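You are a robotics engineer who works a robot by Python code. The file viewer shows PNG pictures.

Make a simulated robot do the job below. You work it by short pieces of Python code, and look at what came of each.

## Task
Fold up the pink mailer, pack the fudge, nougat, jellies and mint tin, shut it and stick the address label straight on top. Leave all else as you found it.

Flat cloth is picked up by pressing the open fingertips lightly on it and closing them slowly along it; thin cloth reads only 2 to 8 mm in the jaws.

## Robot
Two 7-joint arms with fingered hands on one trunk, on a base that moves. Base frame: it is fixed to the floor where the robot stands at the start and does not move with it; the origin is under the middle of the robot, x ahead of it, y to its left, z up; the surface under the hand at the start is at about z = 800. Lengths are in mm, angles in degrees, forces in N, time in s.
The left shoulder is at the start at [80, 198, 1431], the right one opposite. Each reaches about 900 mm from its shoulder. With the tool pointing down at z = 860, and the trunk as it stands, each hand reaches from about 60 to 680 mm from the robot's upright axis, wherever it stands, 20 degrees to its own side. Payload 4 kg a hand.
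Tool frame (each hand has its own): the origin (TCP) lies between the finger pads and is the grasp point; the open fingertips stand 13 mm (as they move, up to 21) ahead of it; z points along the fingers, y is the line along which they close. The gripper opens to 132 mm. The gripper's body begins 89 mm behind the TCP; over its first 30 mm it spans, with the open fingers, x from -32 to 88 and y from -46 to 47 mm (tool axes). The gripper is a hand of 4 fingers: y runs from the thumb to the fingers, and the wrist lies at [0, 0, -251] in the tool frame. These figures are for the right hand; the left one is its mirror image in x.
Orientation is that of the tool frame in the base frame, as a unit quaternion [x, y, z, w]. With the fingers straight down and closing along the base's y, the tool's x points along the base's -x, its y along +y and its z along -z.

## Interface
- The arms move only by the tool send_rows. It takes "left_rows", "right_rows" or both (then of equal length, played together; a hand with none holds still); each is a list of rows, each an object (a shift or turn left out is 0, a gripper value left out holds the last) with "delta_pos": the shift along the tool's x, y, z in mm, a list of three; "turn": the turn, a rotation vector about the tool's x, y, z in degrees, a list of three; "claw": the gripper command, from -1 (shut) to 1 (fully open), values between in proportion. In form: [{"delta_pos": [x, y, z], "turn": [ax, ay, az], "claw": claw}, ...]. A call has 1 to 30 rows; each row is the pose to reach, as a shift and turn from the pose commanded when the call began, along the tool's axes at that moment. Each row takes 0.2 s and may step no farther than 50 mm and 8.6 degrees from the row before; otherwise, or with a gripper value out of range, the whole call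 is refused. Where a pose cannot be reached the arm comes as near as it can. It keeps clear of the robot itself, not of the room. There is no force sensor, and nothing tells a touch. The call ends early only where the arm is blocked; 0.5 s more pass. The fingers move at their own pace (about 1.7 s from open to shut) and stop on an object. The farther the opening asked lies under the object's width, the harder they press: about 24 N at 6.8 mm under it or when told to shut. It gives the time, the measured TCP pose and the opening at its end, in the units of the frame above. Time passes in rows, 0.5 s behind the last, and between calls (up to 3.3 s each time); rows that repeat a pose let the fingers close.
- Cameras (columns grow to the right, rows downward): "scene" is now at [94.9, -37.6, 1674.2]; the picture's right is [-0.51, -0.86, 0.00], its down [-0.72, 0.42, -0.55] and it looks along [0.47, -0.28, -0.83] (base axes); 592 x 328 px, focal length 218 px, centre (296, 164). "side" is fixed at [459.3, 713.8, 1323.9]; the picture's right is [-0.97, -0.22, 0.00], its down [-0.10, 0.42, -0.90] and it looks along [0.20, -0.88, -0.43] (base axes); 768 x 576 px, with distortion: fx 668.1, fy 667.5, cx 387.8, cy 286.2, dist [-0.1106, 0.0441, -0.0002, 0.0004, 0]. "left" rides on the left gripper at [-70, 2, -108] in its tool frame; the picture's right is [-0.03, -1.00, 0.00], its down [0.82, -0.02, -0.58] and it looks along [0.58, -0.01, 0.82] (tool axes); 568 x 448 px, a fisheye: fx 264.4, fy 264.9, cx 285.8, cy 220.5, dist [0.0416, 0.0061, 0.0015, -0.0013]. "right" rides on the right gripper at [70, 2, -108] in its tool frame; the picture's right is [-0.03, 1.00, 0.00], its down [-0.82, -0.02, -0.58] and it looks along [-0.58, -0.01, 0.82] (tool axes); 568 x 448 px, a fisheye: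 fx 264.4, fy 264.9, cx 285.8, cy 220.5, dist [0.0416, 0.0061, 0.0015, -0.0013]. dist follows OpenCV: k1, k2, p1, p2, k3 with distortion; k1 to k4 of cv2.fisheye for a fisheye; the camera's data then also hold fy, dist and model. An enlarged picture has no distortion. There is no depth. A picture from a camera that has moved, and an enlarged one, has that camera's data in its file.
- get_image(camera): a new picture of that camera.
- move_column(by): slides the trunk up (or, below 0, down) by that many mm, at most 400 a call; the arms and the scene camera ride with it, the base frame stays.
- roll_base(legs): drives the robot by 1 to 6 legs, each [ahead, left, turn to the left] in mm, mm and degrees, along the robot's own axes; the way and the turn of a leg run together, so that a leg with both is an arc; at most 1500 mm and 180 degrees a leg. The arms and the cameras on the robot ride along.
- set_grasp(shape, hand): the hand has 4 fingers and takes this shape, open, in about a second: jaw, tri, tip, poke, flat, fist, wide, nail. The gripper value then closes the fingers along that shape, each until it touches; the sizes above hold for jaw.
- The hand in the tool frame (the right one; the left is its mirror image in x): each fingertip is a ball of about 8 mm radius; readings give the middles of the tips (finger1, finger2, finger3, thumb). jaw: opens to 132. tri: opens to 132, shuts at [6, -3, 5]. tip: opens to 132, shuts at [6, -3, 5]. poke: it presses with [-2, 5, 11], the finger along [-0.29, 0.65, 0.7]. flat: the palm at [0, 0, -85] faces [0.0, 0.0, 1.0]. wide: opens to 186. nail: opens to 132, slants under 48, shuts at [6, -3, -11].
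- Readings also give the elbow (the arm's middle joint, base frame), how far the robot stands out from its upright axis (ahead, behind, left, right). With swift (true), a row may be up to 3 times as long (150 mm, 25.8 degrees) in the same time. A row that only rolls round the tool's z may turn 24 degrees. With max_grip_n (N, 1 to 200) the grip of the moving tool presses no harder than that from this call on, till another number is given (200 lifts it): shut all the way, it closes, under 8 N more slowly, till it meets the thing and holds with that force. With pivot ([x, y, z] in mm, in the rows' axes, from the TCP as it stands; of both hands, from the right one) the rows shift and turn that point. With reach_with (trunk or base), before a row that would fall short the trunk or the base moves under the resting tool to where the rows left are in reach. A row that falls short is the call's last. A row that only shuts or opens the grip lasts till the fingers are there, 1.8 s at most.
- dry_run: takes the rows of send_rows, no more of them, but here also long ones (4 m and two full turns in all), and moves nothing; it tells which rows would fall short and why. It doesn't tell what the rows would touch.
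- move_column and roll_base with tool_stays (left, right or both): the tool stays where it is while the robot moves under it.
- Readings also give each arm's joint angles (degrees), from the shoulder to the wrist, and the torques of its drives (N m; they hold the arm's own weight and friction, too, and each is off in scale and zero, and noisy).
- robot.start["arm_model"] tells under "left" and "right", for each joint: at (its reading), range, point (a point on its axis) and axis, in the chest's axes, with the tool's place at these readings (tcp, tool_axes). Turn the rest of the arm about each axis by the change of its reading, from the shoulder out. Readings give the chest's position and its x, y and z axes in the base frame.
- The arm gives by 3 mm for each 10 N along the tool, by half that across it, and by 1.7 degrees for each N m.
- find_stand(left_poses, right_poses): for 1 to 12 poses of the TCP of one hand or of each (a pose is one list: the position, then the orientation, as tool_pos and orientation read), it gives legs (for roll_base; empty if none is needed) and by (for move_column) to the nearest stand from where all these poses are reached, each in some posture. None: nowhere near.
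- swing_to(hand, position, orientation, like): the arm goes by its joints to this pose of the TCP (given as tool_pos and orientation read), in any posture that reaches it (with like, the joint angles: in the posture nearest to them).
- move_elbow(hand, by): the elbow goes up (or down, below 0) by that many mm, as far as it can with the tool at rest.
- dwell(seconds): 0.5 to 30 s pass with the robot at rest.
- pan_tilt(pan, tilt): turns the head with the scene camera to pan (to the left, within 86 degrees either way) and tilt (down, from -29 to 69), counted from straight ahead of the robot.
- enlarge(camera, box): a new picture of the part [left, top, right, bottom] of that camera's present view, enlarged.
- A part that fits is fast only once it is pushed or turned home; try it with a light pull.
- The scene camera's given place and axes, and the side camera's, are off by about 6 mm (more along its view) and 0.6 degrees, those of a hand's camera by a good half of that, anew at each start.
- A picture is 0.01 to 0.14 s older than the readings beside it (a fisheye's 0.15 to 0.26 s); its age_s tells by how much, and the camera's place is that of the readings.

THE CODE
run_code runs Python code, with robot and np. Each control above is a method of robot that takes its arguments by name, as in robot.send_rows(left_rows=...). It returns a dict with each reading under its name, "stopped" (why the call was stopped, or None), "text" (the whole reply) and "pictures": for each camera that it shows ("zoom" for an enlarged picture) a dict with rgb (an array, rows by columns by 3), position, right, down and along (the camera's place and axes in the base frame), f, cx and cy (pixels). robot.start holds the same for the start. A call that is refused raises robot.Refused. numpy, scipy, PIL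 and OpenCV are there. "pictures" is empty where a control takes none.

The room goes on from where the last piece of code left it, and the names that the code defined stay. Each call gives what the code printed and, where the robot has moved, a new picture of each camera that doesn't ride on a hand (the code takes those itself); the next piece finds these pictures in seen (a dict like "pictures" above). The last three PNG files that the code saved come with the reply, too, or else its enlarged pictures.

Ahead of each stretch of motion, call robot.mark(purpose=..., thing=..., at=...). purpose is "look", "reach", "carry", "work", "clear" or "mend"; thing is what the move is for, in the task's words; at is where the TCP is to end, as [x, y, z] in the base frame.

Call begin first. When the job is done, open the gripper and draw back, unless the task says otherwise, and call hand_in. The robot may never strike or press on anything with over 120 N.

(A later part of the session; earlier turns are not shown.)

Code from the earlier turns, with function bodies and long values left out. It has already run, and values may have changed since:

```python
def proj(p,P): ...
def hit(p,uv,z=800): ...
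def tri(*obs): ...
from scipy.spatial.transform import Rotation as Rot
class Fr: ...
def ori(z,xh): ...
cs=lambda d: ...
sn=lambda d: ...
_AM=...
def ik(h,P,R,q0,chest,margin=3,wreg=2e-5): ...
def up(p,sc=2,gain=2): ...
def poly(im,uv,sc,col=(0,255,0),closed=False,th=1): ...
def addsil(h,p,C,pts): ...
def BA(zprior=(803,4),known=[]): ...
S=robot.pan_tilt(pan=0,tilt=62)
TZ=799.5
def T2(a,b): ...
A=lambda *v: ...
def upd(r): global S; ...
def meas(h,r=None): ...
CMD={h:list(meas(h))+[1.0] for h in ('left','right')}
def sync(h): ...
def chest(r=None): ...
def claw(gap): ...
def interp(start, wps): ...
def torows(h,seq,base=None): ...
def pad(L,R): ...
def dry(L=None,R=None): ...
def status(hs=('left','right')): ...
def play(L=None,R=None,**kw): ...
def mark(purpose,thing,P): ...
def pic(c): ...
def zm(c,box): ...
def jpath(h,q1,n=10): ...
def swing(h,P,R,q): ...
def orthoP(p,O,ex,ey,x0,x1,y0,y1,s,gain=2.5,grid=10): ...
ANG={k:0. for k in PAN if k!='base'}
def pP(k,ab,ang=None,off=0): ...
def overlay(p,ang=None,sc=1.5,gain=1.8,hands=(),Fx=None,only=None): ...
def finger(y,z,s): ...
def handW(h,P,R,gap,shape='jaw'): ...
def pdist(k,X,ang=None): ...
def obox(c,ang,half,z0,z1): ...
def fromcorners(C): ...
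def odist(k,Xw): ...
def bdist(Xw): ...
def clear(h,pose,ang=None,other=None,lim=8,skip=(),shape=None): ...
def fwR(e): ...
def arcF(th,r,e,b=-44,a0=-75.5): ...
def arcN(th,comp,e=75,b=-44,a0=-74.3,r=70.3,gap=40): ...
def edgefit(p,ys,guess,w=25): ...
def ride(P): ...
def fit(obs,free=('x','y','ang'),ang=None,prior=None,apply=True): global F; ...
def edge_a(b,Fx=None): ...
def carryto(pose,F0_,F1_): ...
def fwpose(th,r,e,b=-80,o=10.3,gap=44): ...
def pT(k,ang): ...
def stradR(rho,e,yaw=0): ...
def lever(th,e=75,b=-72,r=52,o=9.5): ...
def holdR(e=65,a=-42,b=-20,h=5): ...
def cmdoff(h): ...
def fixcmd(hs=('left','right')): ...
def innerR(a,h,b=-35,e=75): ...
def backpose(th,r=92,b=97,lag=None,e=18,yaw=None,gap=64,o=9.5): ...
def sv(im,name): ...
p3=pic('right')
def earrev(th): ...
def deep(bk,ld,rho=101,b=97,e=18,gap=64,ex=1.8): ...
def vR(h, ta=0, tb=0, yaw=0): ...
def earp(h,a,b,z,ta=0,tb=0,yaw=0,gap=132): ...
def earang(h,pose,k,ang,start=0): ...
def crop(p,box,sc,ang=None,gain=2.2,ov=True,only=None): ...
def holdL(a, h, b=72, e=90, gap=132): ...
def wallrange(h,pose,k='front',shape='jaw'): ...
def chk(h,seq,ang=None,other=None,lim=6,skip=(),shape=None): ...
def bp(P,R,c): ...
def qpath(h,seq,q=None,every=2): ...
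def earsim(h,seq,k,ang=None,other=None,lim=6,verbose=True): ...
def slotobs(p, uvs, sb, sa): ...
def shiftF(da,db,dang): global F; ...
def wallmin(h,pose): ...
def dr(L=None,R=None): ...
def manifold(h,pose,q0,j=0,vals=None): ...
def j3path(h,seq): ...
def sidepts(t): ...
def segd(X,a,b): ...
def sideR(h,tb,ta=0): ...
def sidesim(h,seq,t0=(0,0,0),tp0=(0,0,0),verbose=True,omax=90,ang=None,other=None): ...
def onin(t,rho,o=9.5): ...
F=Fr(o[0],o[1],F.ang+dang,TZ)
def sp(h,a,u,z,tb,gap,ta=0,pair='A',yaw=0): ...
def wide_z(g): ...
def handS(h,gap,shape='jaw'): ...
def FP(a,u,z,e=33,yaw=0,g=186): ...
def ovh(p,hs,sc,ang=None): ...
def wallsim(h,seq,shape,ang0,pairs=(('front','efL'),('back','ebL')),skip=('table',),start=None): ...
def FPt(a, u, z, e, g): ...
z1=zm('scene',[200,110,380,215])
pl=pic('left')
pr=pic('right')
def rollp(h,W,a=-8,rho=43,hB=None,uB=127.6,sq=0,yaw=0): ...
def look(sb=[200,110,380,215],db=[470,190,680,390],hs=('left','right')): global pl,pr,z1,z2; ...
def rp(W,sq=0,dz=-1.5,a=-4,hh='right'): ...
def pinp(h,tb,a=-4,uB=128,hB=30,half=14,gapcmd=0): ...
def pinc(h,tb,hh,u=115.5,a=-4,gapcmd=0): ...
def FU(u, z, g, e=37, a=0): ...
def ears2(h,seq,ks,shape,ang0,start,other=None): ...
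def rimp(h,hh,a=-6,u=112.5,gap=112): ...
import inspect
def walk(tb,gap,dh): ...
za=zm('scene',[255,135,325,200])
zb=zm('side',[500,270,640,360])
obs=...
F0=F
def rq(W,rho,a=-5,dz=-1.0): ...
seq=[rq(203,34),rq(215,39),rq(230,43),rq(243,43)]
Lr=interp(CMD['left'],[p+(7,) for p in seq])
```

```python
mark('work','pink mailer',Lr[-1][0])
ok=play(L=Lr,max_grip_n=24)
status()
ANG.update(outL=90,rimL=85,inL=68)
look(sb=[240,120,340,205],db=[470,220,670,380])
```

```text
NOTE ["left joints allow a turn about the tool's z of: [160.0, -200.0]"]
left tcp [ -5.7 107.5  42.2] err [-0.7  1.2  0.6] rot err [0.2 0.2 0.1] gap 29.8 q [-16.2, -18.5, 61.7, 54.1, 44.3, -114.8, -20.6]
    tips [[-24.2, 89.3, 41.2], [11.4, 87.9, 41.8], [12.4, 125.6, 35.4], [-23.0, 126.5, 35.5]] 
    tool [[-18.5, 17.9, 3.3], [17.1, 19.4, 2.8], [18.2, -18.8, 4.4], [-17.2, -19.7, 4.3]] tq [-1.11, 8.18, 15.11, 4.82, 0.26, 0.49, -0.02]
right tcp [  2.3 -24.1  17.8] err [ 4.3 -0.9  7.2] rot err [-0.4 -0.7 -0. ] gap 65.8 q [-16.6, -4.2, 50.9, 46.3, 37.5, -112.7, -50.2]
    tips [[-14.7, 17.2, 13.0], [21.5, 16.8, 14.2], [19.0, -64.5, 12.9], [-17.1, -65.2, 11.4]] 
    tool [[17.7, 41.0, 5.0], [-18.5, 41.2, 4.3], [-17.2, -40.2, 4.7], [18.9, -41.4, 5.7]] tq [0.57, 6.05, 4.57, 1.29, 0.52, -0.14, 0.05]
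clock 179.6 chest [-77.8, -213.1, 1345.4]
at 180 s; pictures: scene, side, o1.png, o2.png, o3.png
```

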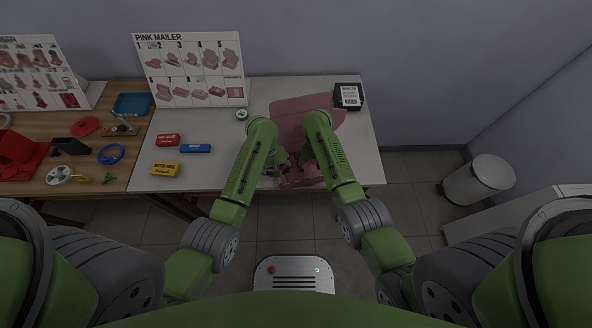

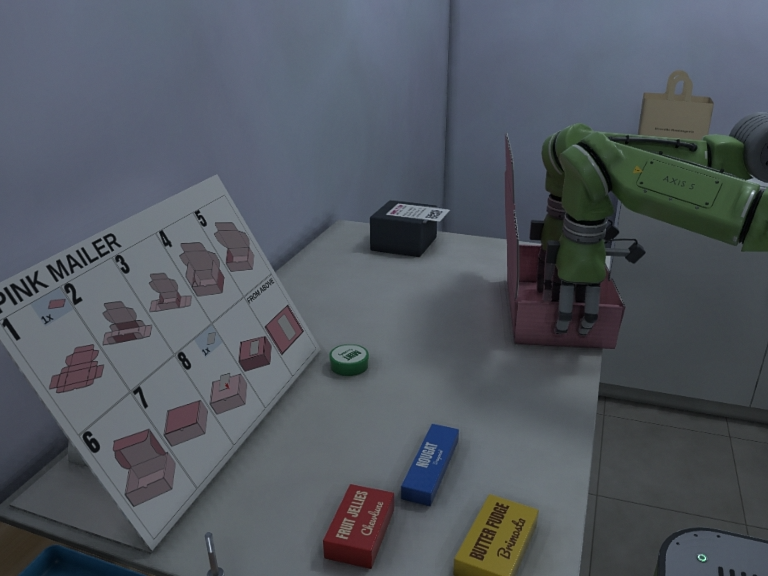

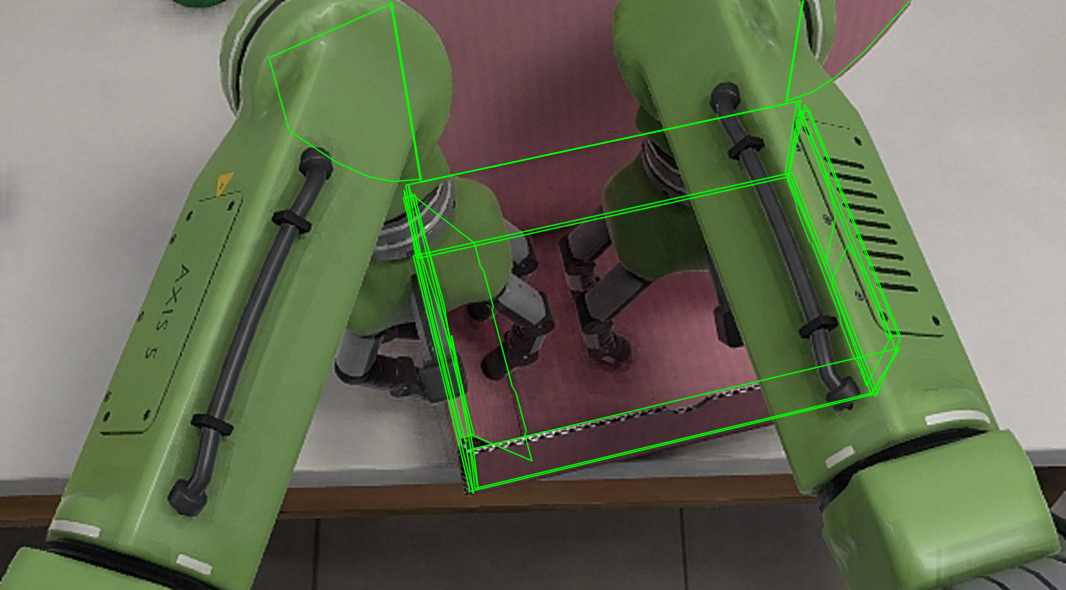

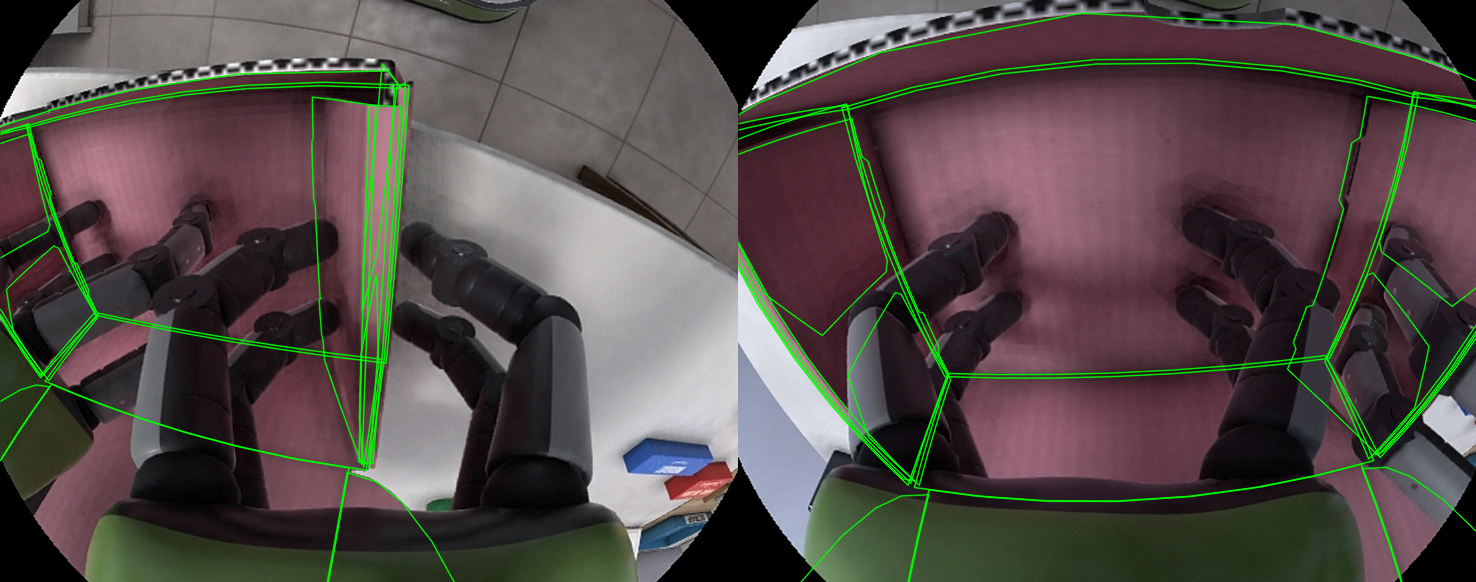

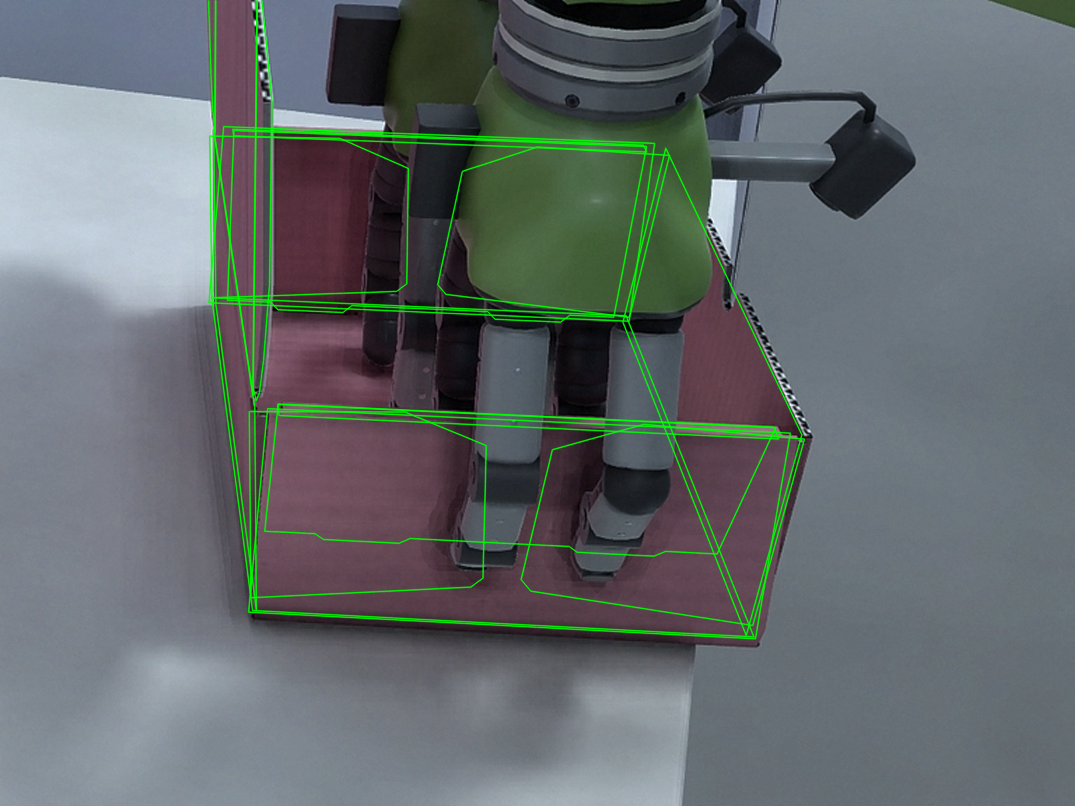

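```python
p=pinp('left',11,a=-5,uB=127,hB=34,half=13.5)
Lr=interp(CMD['left'],[p+(3,4)])+[p]
mark('work','pink mailer',p[0])
ok=play(L=Lr,max_grip_n=24)
status()
ANG.update(outL=90,rimL=90,inL=90)
look(sb=[240,120,340,205],db=[470,220,670,380])
zc=zm('right',[420,50,568,260]);sv(up(zc,1.4,2.0),'o1.png')
```

```text
NOTE ["left joints allow a turn about the tool's z of: [150.0, -210.0]"]
left tcp [ -6.  115.7  40.3] err [-1.   1.  -1.2] rot err [ 0.1 -0.   0.1] gap 19.2 q [-13.4, -21.3, 61.6, 57.0, 46.3, -112.4, -24.6]
    tips [[-24.0, 106.5, 41.5], [11.6, 106.7, 40.8], [11.4, 125.9, 36.0], [-24.1, 126.3, 36.5]] 
    tool [[-18.0, 9.2, 0.5], [17.6, 8.9, 1.2], [17.5, -10.8, 2.3], [-18.0, -11.2, 1.7]] tq [-1.32, 9.65, 19.61, 6.52, 0.73, 0.45, -0.04]
right tcp [  2.3 -24.1  18. ] err [ 4.3 -0.9  7.4] rot err [-0.9 -0.8  0.1] gap 66.0 q [-16.7, -4.4, 51.0, 46.5, 37.2, -112.8, -50.0]
    tips [[-14.8, 17.1, 12.8], [21.4, 16.8, 14.0], [19.1, -65.6, 12.3], [-17.0, -65.3, 12.0]] 
    tool [[17.7, 41.0, 5.0], [-18.5, 41.2, 4.3], [-17.2, -41.3, 5.9], [18.9, -41.4, 5.7]] tq [0.29, 5.87, 4.44, 1.15, 0.86, 0.13, 0.09]
clock 182.0 chest [-78.1, -214.0, 1344.7]
at 182 s; pictures: scene, side, o2.png, o3.png, o1.png
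```

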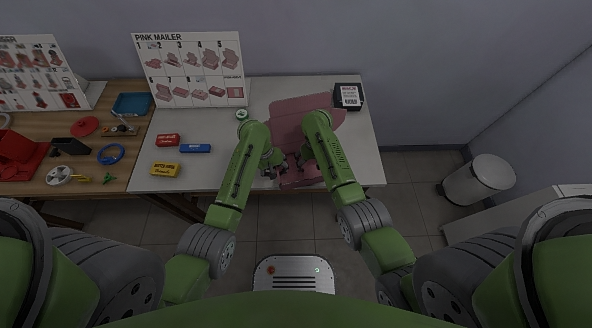

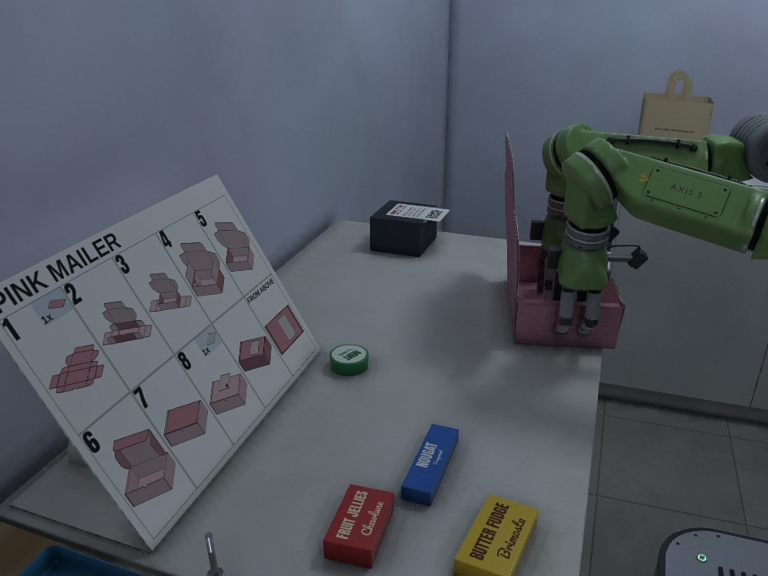

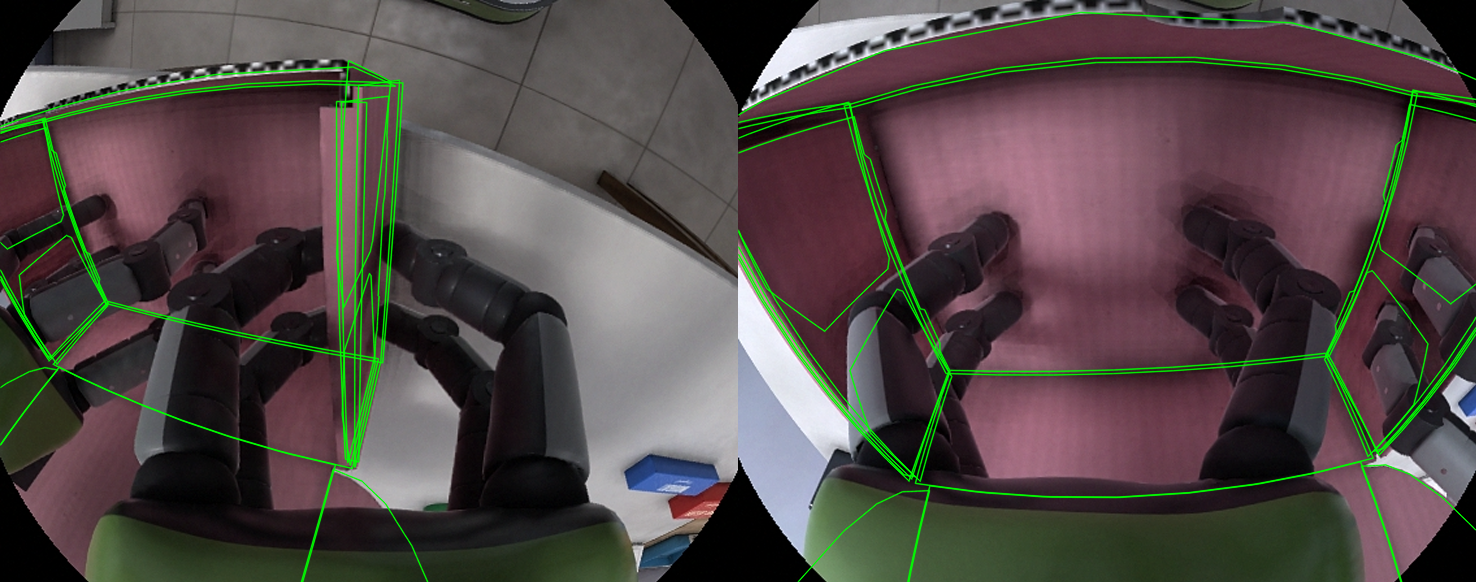

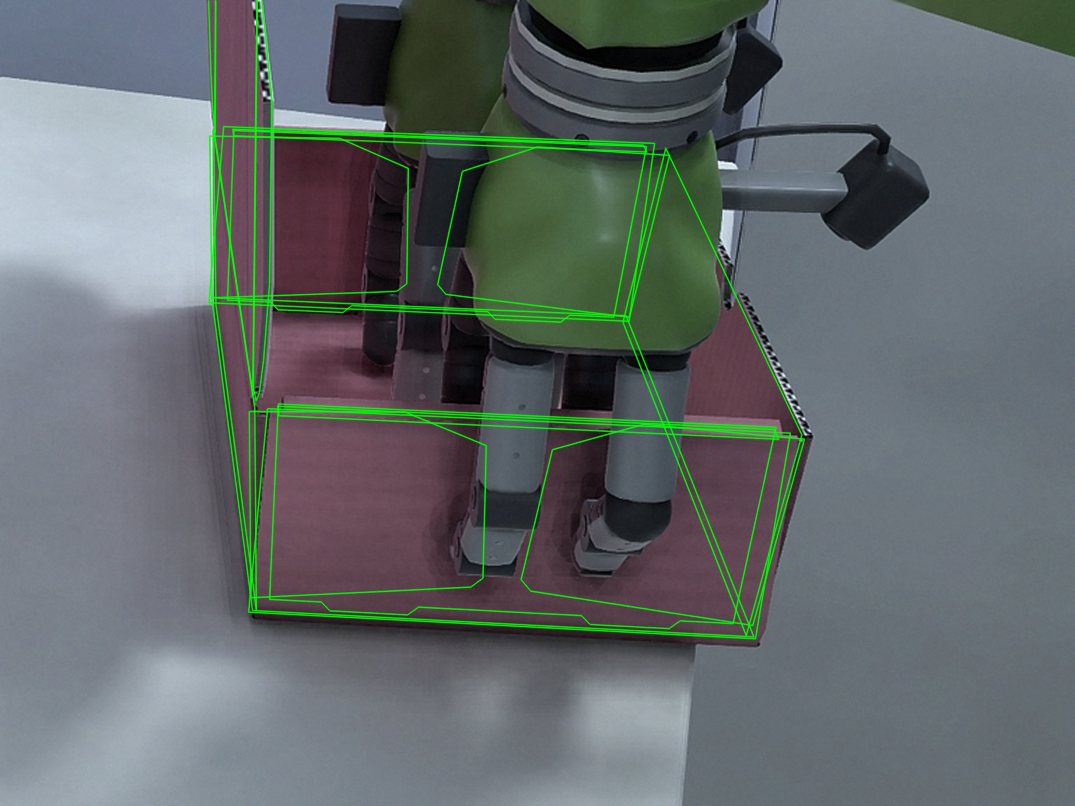

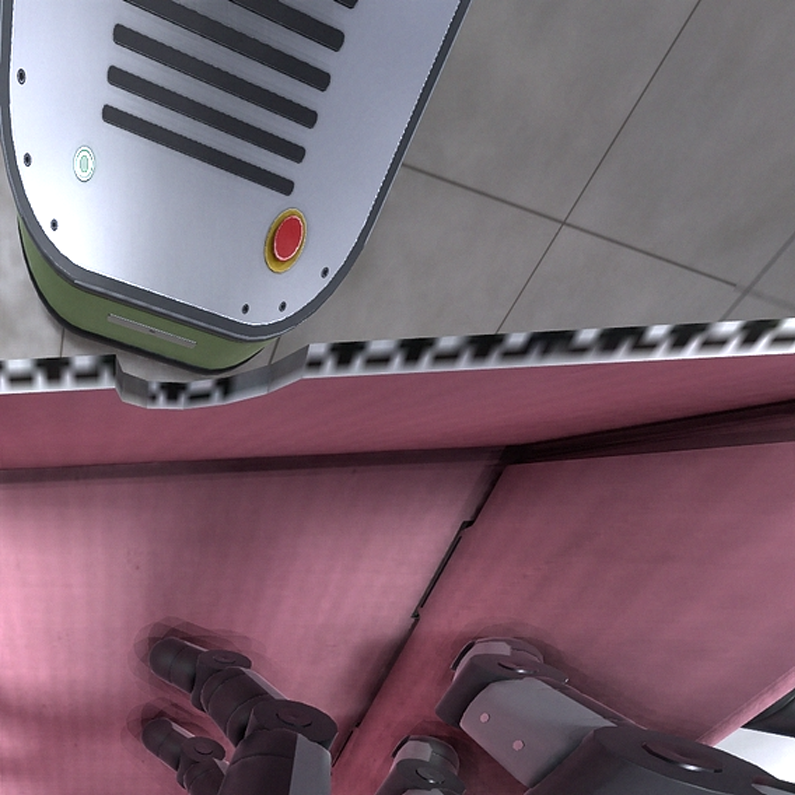

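```python
p1=pinc('left',-3,35.5,u=116,a=-5);p2=pinc('left',-3,28,u=116,a=-5)
mark('work','pink mailer',p2[0])
ok=play(L=interp(CMD['left'],[p1+(3,3)]),max_grip_n=24)
status(('left',))
zc=zm('right',[420,50,568,260]);zd=zm('right',[440,95,510,165])
ok=play(L=interp(CMD['left'],[p2+(3,3)]),max_grip_n=13)
status()
look(sb=[240,120,340,205],db=[470,220,670,380])
ze=zm('right',[440,95,510,165])
sv(np.hstack([up(zd,1.3,2.0),up(ze,1.3,2.0)]),'o1.png')
```

```text
NOTE ["left joints allow a turn about the tool's z of: [160.0, -190.0]"]
left tcp [ -5.2 113.7  39. ] err [-0.2 -2.3  2.5] rot err [-0.4 -0.1  0.3] gap 19.6 q [-20.6, -14.2, 61.5, 48.4, 38.8, -120.1, -13.9]
    tips [[-22.6, 105.7, 38.5], [12.6, 105.8, 38.2], [12.3, 124.6, 37.2], [-23.2, 124.8, 37.8]] 
    tool [[-17.5, 7.9, 0.1], [17.7, 8.0, 0.4], [17.5, -10.8, 2.3], [-18.0, -11.2, 1.7]] tq [-1.18, 8.8, 15.92, 4.72, 0.22, -0.22, 0.02]
clock 183.0 chest [-78.6, -214.3, 1345.1]
NOTE ["left joints allow a turn about the tool's z of: [160.0, -190.0]"]
left tcp [ -5.1 113.8  38.7] err [-0.1 -2.1  9.7] rot err [-0.5 -0.2  0.3] gap 20.8 q [-20.6, -13.9, 61.0, 48.3, 38.4, -119.4, -14.4]
    tips [[-23.7, 105.3, 37.6], [12.9, 105.5, 37.3], [12.4, 124.8, 36.9], [-23.8, 126.3, 37.6]] 
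    tool [[-18.7, 8.5, 0.7], [17.9, 8.5, 1.1], [17.5, -10.8, 2.3], [-18.7, -12.5, 1.6]] tq [0.57, 4.75, 7.96, 2.53, 0.01, 0.63, -0.09]
right tcp [  0.5 -23.6  18.4] err [ 2.4 -0.4  7.8] rot err [-0.6 -0.8  0.3] gap 66.1 q [-16.6, -4.2, 50.7, 46.3, 37.2, -112.5, -50.4]
    tips [[-16.8, 17.6, 13.4], [19.4, 17.5, 14.7], [17.4, -65.0, 12.9], [-18.7, -64.8, 12.1]] 
    tool [[17.7, 41.0, 5.0], [-18.5, 41.2, 4.3], [-17.2, -41.3, 5.5], [18.9, -41.4, 5.7]] tq [0.04, 5.38, 4.31, 1.14, 0.81, -0.31, 0.18]
clock 184.1 chest [-79.6, -214.1, 1345.0]
at 184 s; pictures: scene, side, o2.png, o3.png, o1.png
```

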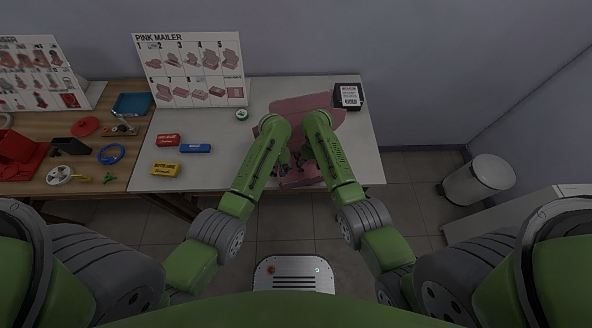

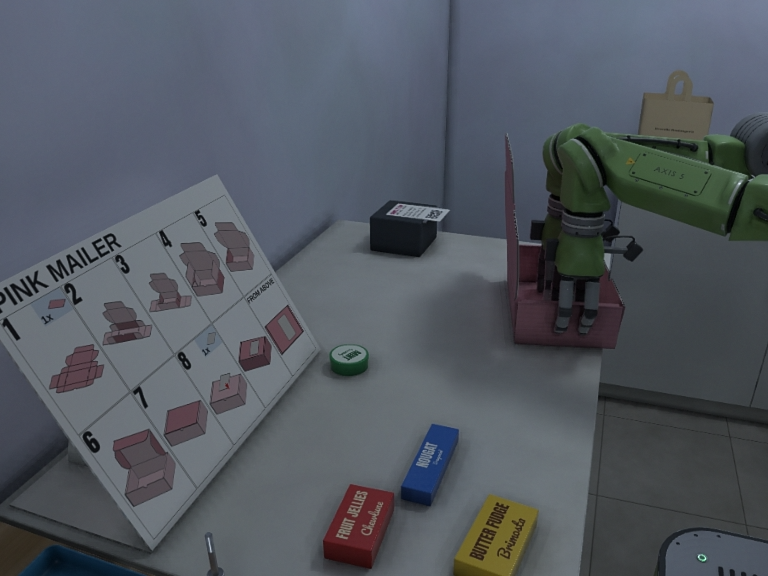

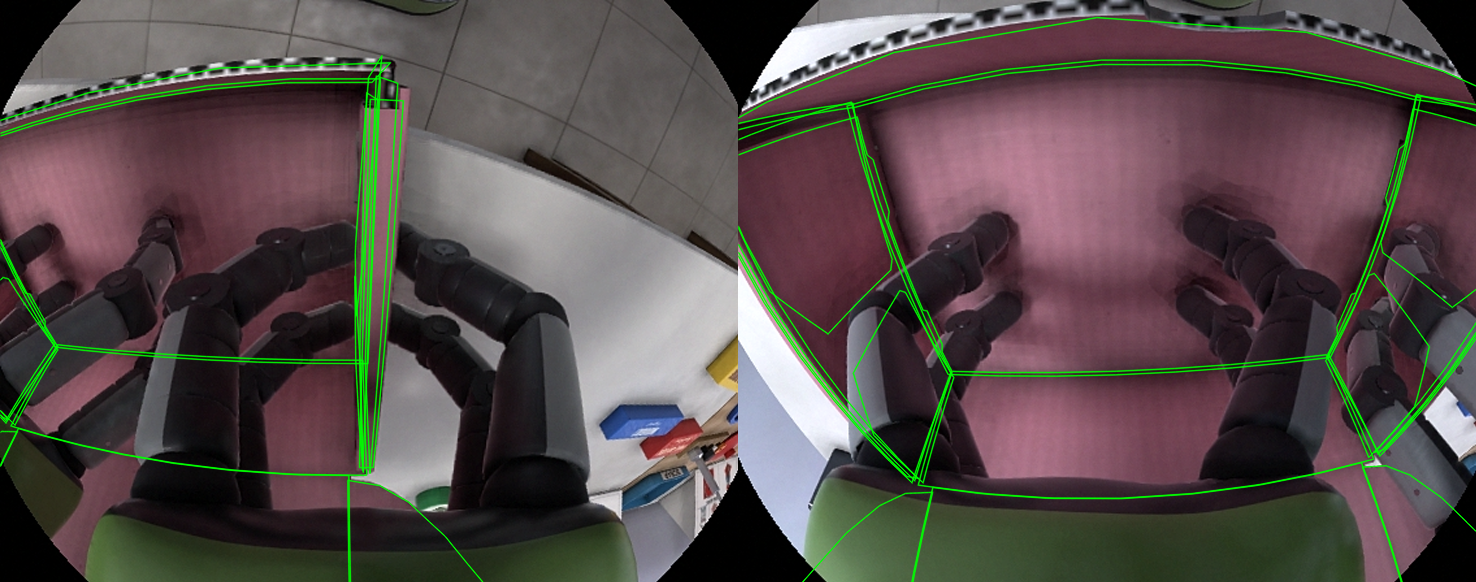

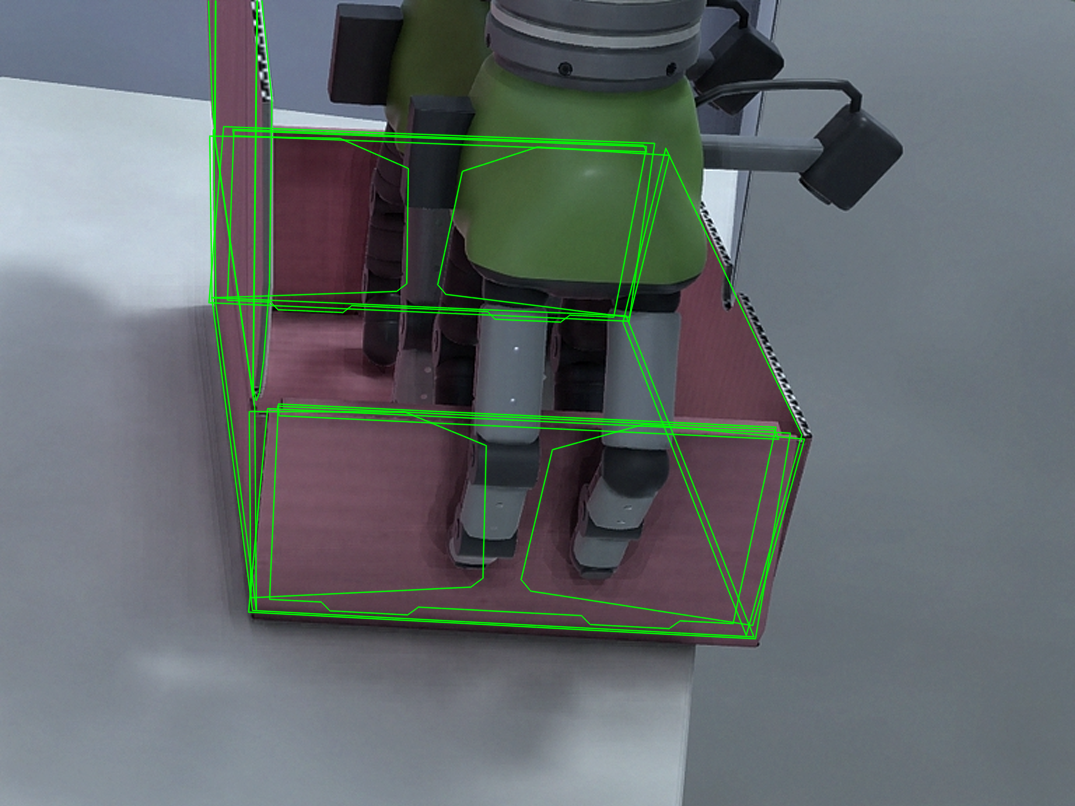

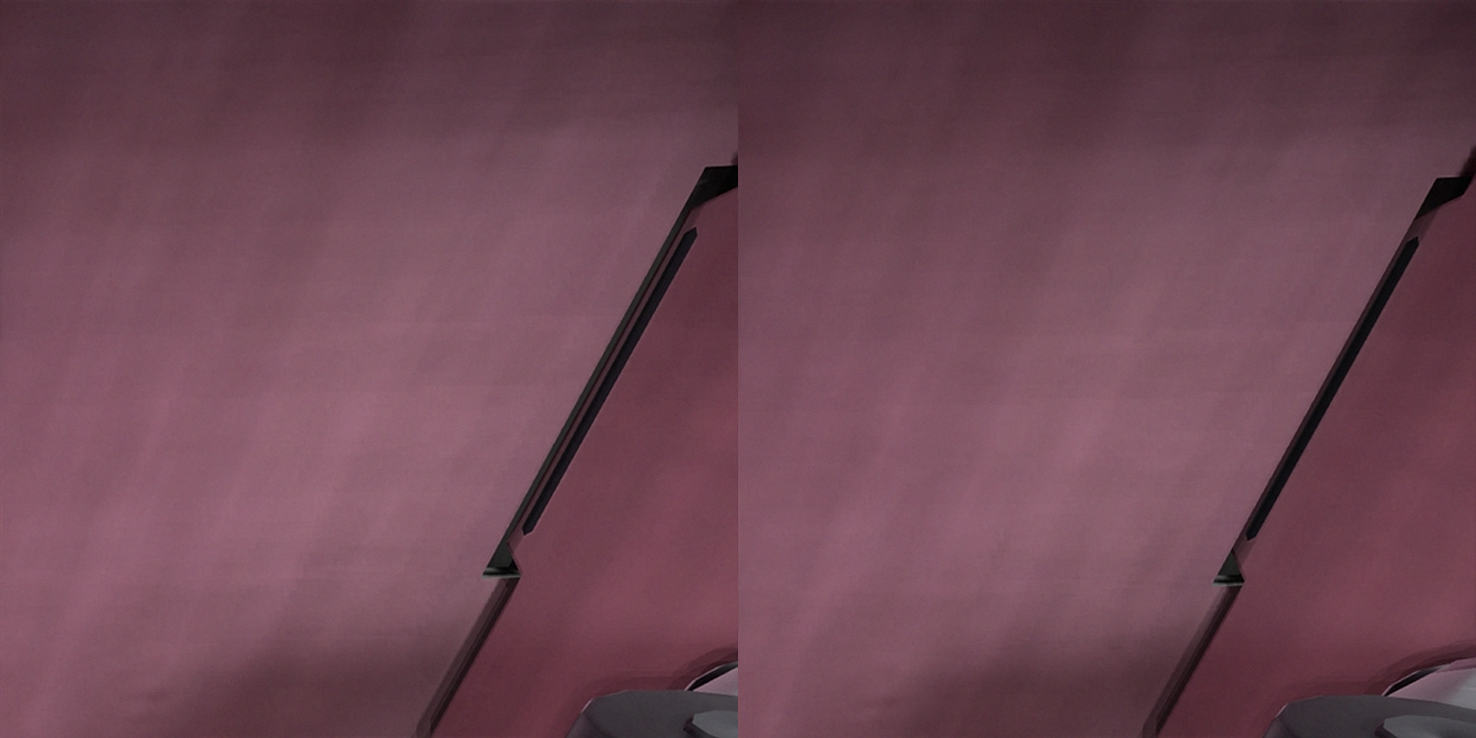

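```python
def tabz(cam,s,aa,w=26):
    p=pic(cam);uv=proj(p,F.w(A(aa,s*110.5,3)));uv=np.ravel(uv)
    return zm(cam,[uv[0]-w,uv[1]-w,uv[0]+w,uv[1]+w])
t1=tabz('right',1,-40,32);t2=tabz('right',-1,-40,32);t3=tabz('left',-1,-40,32)
sv(np.hstack([up(t1,1.3,2.2),up(t2,1.3,2.6)]),'o1.png')
t4=tabz('side',-1,40,18);sv(np.hstack([up(t3,1.3,2.2)[:738],up(t4,1.282,2.6)[:738]]),'o2.png')
print(F.l(t1['position']))
```

```text
Traceback (most recent call last):
  File "code138", line 4, in <module>
    t1=tabz('right',1,-40,32);t2=tabz('right',-1,-40,32);t3=tabz('left',-1,-40,32)
                                                            ~~~~^^^^^^^^^^^^^^^^^^
  File "code138", line 3, in tabz
    return zm(cam,[uv[0]-w,uv[1]-w,uv[0]+w,uv[1]+w])
  File "code20", line 63, in zm
    def zm(c,box): return cal(zoom(c,[int(v) for v in box]),c)
                              ~~~~^^^^^^^^^^^^^^^^^^^^^^^^^
  File "code2", line 9, in zoom
    return robot.enlarge(camera=cam,box=box)['pictures']['zoom']
           ~~~~~~~~~~~~~^^^^^^^^^^^^^^^^^^^^
Refused: -40 is not a number from 0 to 568
at 184 s; pictures: 479_zoom.png, 481_zoom.png
```

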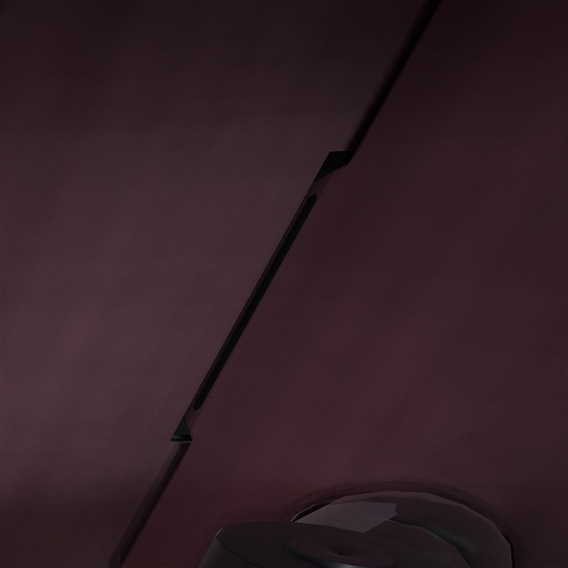

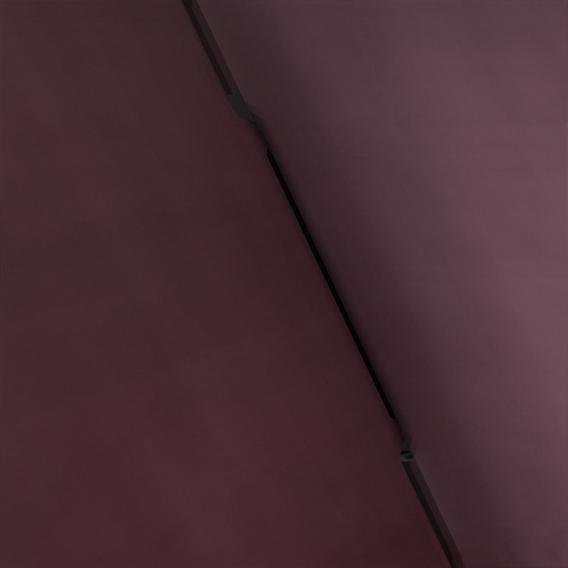

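```python
print({k:v for k,v in robot.start.items() if k in('stands out','robot x, y, heading','chest position')})
ps=pic('scene');pd_=pic('side')
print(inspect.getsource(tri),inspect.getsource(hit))
zs=zm('scene',[230,175,370,300]);zd=zm('side',[560,380,768,576])
sv(up(zs,1.6,1.8),'o1.png');sv(up(zd,1.2,1.8),'o2.png');sv(up(ps,2.5,1.8),'o3.png')
```

```text
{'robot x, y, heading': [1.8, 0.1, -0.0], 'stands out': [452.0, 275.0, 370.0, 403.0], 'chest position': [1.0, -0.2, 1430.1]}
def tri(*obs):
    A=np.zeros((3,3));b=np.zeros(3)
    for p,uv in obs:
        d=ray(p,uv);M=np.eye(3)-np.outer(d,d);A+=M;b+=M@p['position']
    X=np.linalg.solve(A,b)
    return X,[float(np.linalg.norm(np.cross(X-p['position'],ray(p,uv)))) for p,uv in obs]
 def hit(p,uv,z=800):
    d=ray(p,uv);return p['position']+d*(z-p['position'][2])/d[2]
at 184 s; pictures: o1.png, o2.png, o3.png
```

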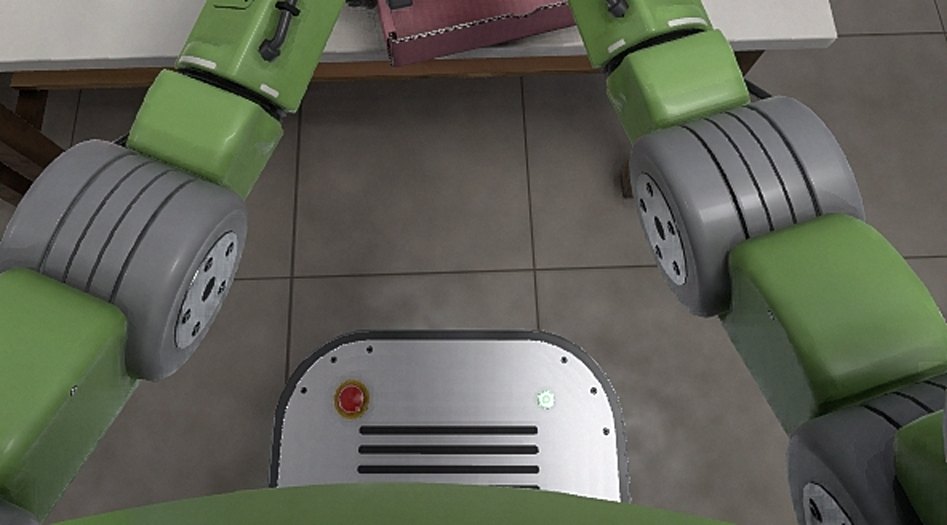

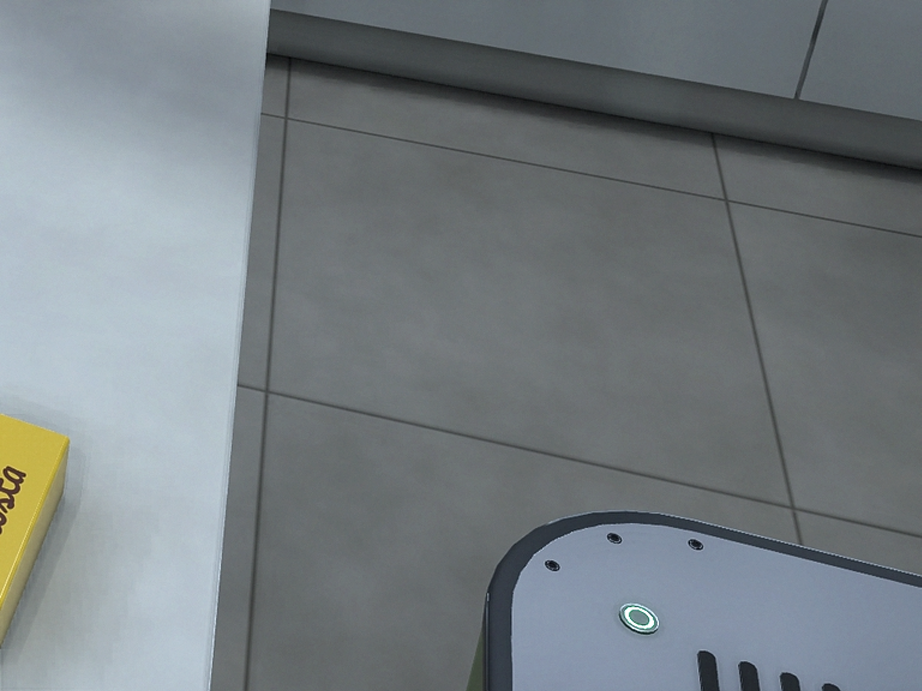

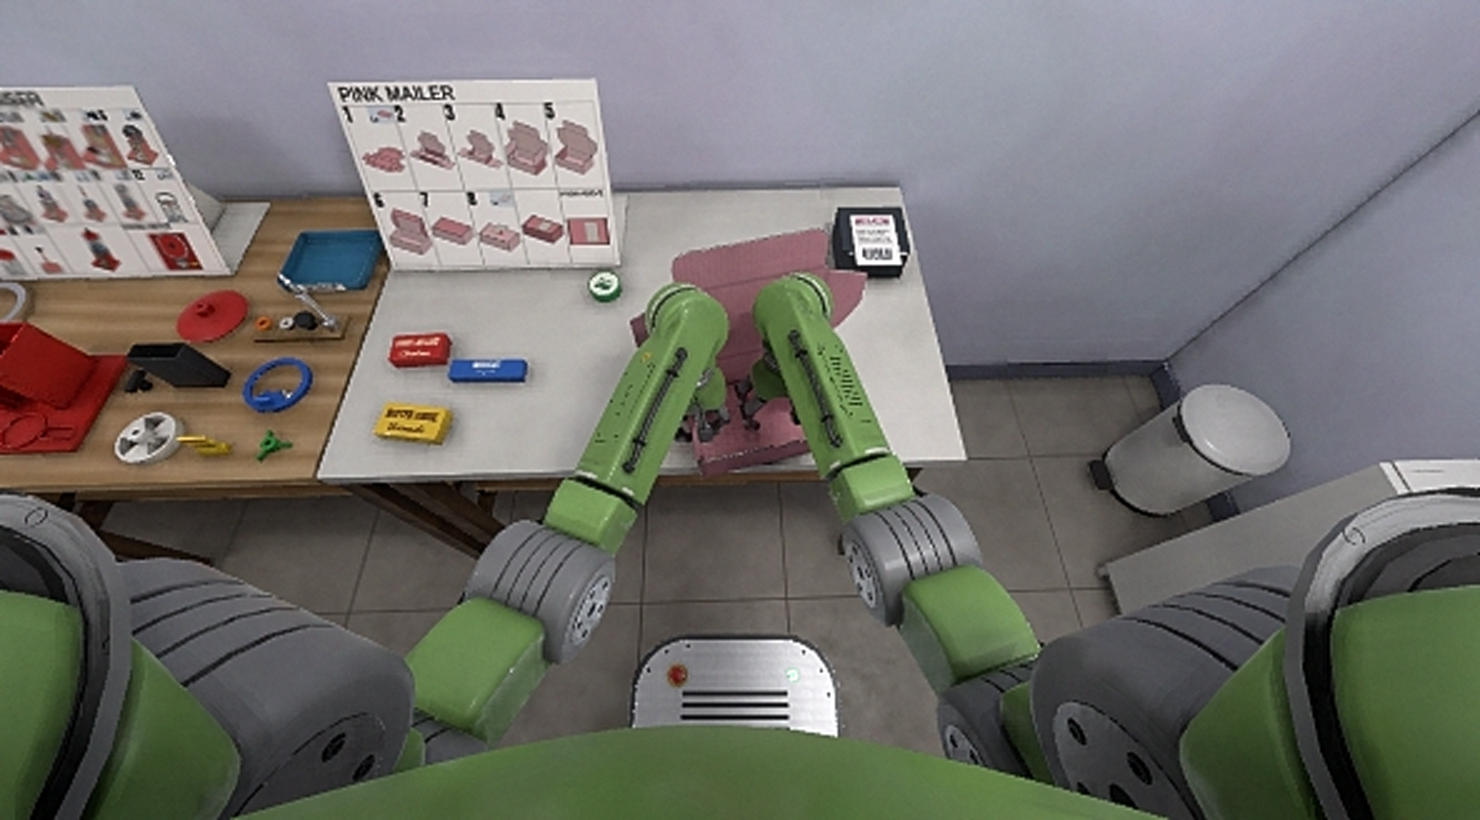

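```python
X,e=tri((zs,A(546,399)/1.6),(zd,A(639,617)/1.2));print(X,e)
n_=hit(zs,A(450,330)/1.6,X[2]);print('nose',n_,(n_[:2]-A(-77.3,-211))@A(cs(-7.5),sn(-7.5)))
print('leg foot',hit(zs,A(625,196)/1.6,0))
def chestat(x,y,hd,z): return A(x,y,z),Rot.from_euler('z',hd,degrees=True).as_matrix()
def Rz(a): return Rot.from_euler('z',a,degrees=True).as_matrix()
def wdist(h,P,R,ch):
    sh=ch[0]+ch[1]@A(80,198 if h=='left' else -198,0);return np.linalg.norm(P-251*R[:,2]-sh)
def down(xang,tilt=0,tdir=0): # fingers down, tool x along world angle xang; top leaning toward tdir
    R=ori([0,0,-1],[cs(xang),sn(xang),0]);return Rot.from_rotvec(np.radians(tilt)*A(-sn(tdir),cs(tdir),0)).as_matrix()@R
ch=chestat(33,-228,-7.5,1330)
F2=Fr(522,-300,-7.5,TZ)
q0=np.array(S['left_joint angles'])
tests={'fudge':(A(463.7,224.9,816),76.1),'nougat':(A(549.4,116.6,815),83.5),'jel_w':(A(602.9,233,817),87.7),'jel_l':(A(602.9,233,817),-2.3),'tin':(A(703.7,-78.9,816),0),
'boxF':(F2.w(A(0,42,19)),82.5),'boxN':(F2.w(A(0,36,42)),82.5),'boxJ':(F2.w(A(0,-62,20)),82.5)}
for k,(P,an) in tests.items():
    for o in (0,-180):
        R=down(an+o);q,ep,er=ik('left',P,R,q0,ch);print(k,round(an+o),round(wdist('left',P,R,ch)),q.round(),round(ep,1),round(er,1))
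print(_AM['left'][5])
```

```text
[  46.94319574 -358.27709062  251.65982715] [0.0924755017976799, 0.09247550179769573]
nose [ 146.63574684 -244.61453362  251.65982715] 226.40752255822193
leg foot [ 343.81575474 -572.70953724    0.        ]
fudge 76 496 [  47.  -11.   59.   47.   39. -116.  -14.] 0.0 0.0
fudge -104 496 [  45.   22.  -12.  100.   60. -149. -169.] 23.2 3.5
nougat 84 514 [  29.   -6.   58.   41.   37. -113.   10.] 0.0 0.0
nougat -96 514 [  29.   -0.   40.   58.   42. -122. -165.] 0.0 0.0
jel_w 88 600 [  38.   27.   32.   26.   32. -104.   -0.] 0.0 0.0
jel_w -92 600 [  37.   42.  -12.   67.   40. -120. -169.] 13.9 2.3
jel_l -2 600 [  38.   28.   28.   32.   34. -106.  -89.] 0.0 0.0
jel_l -182 600 [  38.   27.   37.   20.   31. -101.   88.] 0.0 0.0
tin 0 625 [  4.  40.  17.  25.  30. -99. -56.] 0.0 0.0
tin -180 625 [  4.  40.  23.  16.  29. -95. 122.] 0.0 0.0
boxF 82 516 [ -21.   -7.   63.   35.   36. -111.   58.] 0.0 0.0
boxF -98 516 [ -21.   -1.   45.   54.   41. -120. -117.] 0.0 0.0
boxN 82 507 [ -22.   -7.   67.   34.   38. -115.   60.] 0.0 0.0
boxN -98 507 [ -22.   -1.   47.   55.   44. -126. -114.] 0.0 0.0
boxJ 82 557 [ -33.    9.   53.   27.   34. -107.   67.] 0.0 0.0
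boxJ -98 557 [ -33.   12.   39.   43.   38. -115. -109.] 0.0 0.0
[[-107.  107.]
 [ -66.  124.]
 [ -26.   95.]
 [   2.  147.]
 [-164.  164.]
 [-164.  164.]
 [-172.  172.]]
at 184 s; pictures: none, as the robot has not moved
```

```python
def lidR(th): return Rot.from_euler('y',-th,degrees=True).as_matrix()  # lid upright -> closing to the front
HL=A(82.6,0,72.5)
def flapP(h,th,phi,lam,e=45,r=88,d=44,cam='down',gap=0,back=0,Fx=None):
    Fx=Fx or F;s=1 if h=='left' else -1
    er=A(0,0,1.);ed=A(-sn(phi),s*cs(phi),0);n=A(-cs(phi),-s*sn(phi),0)   # n: inner face normal
    w0=cs(e)*ed+sn(e)*er;upv=-sn(e)*ed+cs(e)*er
    w=cs(lam)*w0-sn(lam)*n
    xs=(1 if cam=='down' else -1)*s
    R=lidR(th)@ori(-w,xs*upv)
    tip=HL+lidR(th)@(A(0,s*106,0)+r*er+d*ed+back*w)
    return Fx.w(tip-R@A(0,0,3)),Fx.R@R,claw(gap)
ch=chestat(33,-228,-7.5,1330)
for h in ('left','right'):
    for cam in ('down','up'):
        q=np.array(S[h+'_joint angles']);print(h,cam)
        sg=1 if h=='left' else -1
        q=np.array([20,0,40,60,60*sg*sg,-110,(-130 if cam=='down' else 50)*sg])
        for th,phi,lam in [(-5,0,0),(-5,30,10),(-5,60,22),(-5,92,35),(15,92,35),(35,92,35)]:
            p=flapP(h,th,phi,lam,cam=cam,Fx=F2);q,ep,er=ik(h,p[0],p[1],q,ch);print('  ',th,phi,lam,F2.l(p[0]).round(),q.round(),round(ep,1),round(er,1),round(wdist(h,p[0],p[1],ch)))
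```

```text
left down
   -5 0 0 [ 90. 152. 162.] [  13.   21.   44.   31.   98. -138. -128.] 0.0 0.0 568
   -5 30 10 [ 68. 146. 164.] [  14.   -1.   58.   47.   92. -128. -109.] 0.0 0.0 499
   -5 60 22 [ 51. 130. 166.] [  13.  -18.   63.   62.   83. -114.  -94.] 0.0 0.0 439
   -5 92 35 [ 45. 106. 166.] [  7. -33.  63.  78.  66. -90. -80.] 0.0 0.0 385
   15 92 35 [ 15. 106. 147.] [   9.  -42.   49.   91.   71.  -65. -114.] 0.0 0.0 376
   35 92 35 [ -6. 106. 120.] [  11.  -39.   31.   90.  101.  -52. -163.] 0.0 0.0 430
left up
   -5 0 0 [ 90. 152. 162.] [  13.   21.   44.   31.   98. -138.   52.] 0.0 0.0 568
   -5 30 10 [ 68. 146. 164.] [  14.   -1.   57.   47.   92. -128.   71.] 0.0 0.0 499
   -5 60 22 [ 51. 130. 166.] [  13.  -18.   63.   62.   83. -114.   86.] 0.0 0.0 439
   -5 92 35 [ 45. 106. 166.] [  7. -33.  63.  78.  66. -90. 100.] 0.0 0.0 385
   15 92 35 [ 15. 106. 147.] [  9. -42.  49.  91.  71. -65.  66.] 0.0 0.0 376
   35 92 35 [ -6. 106. 120.] [ 11. -38.  30.  91. 101. -52.  18.] 0.0 0.0 430
right down
   -5 0 0 [  90. -152.  162.] [  18.   79.  -23.    5.   80. -103.  169.] 76.1 15.2 571
   -5 30 10 [  68. -146.  164.] [ 21.  72. -23.   5.  87. -92. 169.] 131.3 23.3 503
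   -5 60 22 [  51. -130.  166.] [ 21.  63. -23.   5. 101. -82. 169.] 176.6 28.3 443
   -5 92 35 [  45. -106.  166.] [ 14.  56. -23.   5. 125. -72. 169.] 208.4 28.4 386
   15 92 35 [  15. -106.  147.] [ 21.  52. -23.   5. 131. -92. 169.] 166.7 24.3 378
   35 92 35 [  -6. -106.  120.] [  20.   42.  -23.    5.  154. -107.  152.] 121.8 19.4 432
right up
   -5 0 0 [  90. -152.  162.] [  15.   23.   59.    5.   89. -128.   37.] 0.0 0.0 571
   -5 30 10 [  68. -146.  164.] [  16.   -4.   82.   14.   84. -117.   54.] 0.0 0.0 503
   -5 60 22 [  51. -130.  166.] [  15.  -27.   92.   30.   78. -104.   71.] 0.0 0.0 443
   -5 92 35 [  45. -106.  166.] [ 10. -47.  92.  52.  66. -81.  86.] 0.0 0.0 386
   15 92 35 [  15. -106.  147.] [ 13. -57.  77.  68.  78. -62.  53.] 0.0 0.0 378
   35 92 35 [  -6. -106.  120.] [ 15. -51.  56.  71. 107. -57.  10.] 0.0 0.0 432
at 184 s; pictures: none, as the robot has not moved
```

```python
F2=Fr(540,-302,-7.5,TZ);F2p=Fr(540-111*cs(7.5),-302+111*sn(7.5),-7.5,TZ)
Wt=flapP('right',-5,0,0,back=110,gap=50,Fx=F2p)
def slerp(R0,R1,t): return R0@Rot.from_rotvec(Rot.from_matrix(R0.T@R1).as_rotvec()*t).as_matrix()
Rc=CMD['right'][1]
Rx=interp(CMD['right'],[(F.w(A(0,-26,30)),Rc,claw(66),20,1),(F.w(A(0,-40,105)),Rc,claw(60),38,2),(F.w(A(0,-150,185)),slerp(Rc,Wt[1],0.55),claw(50),40),Wt+(40,)])
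chk('right',Rx,other=CMD['left'],lim=12,skip=('base','table'))
qpath('right',Rx)
p3=pinc('left',-8,28,u=115,a=-5)
Lx=[CMD['left']]*3+interp(CMD['left'],[p3+(3,2)])
print(len(Rx),dr(Lx,Rx))
```

```text
Traceback (most recent call last):
  File "code143", line 6, in <module>
    chk('right',Rx,other=CMD['left'],lim=12,skip=('base','table'))
    ~~~^^^^^^^^^^^^^^^^^^^^^^^^^^^^^^^^^^^^^^^^^^^^^^^^^^^^^^^^^^^
  File "code73", line 5, in chk
    c=clear(h,p,ang,other=o,lim=lim,skip=skip,shape=shape)
  File "code27", line 81, in clear
    o='left' if h=='right' else 'right';X2,r2,n2=handW(o,other[0],other[1],(other[2]+1)*66,SHAPE[o])
                                                 ~~~~~^^^^^^^^^^^^^^^^^^^^^^^^^^^^^^^^^^^^^^^^^^^^^^
  File "code27", line 50, in handW
    Sx,nm=handS(h,gap,shape);return F.l(P+Sx[:,:3]@R.T),Sx[:,3],nm
                                          ~~~~~~~~^~~~
ValueError: matmul: Input operand 1 does not have enough dimensions (has 0, gufunc core with signature (n?,k),(k,m?)->(n?,m?) requires 1)
at 184 s; pictures: none, as the robot has not moved
```

```python
chk('right',Rx,other=tuple(CMD['left']),lim=12,skip=('base','table'))
qpath('right',Rx)
p3=pinc('left',-8,28,u=115,a=-5)
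Lx=[tuple(CMD['left'])]*3+interp(CMD['left'],[p3+(3,2)])
print(len(Rx),dr(Lx,Rx))
```

```text
0 [ -0. -26.  30.] {'hand': (24.4, '+m', '+p')}
right q min [ -16.  -12.   34.   22.   39. -151. -124.] max [  22.   41.   68.   54.  107. -116.  -45.] end [  22.   41.   34.   22.  107. -151. -124.] worst 0.0
15 every row is in reach
at 184 s; pictures: scene, side
```

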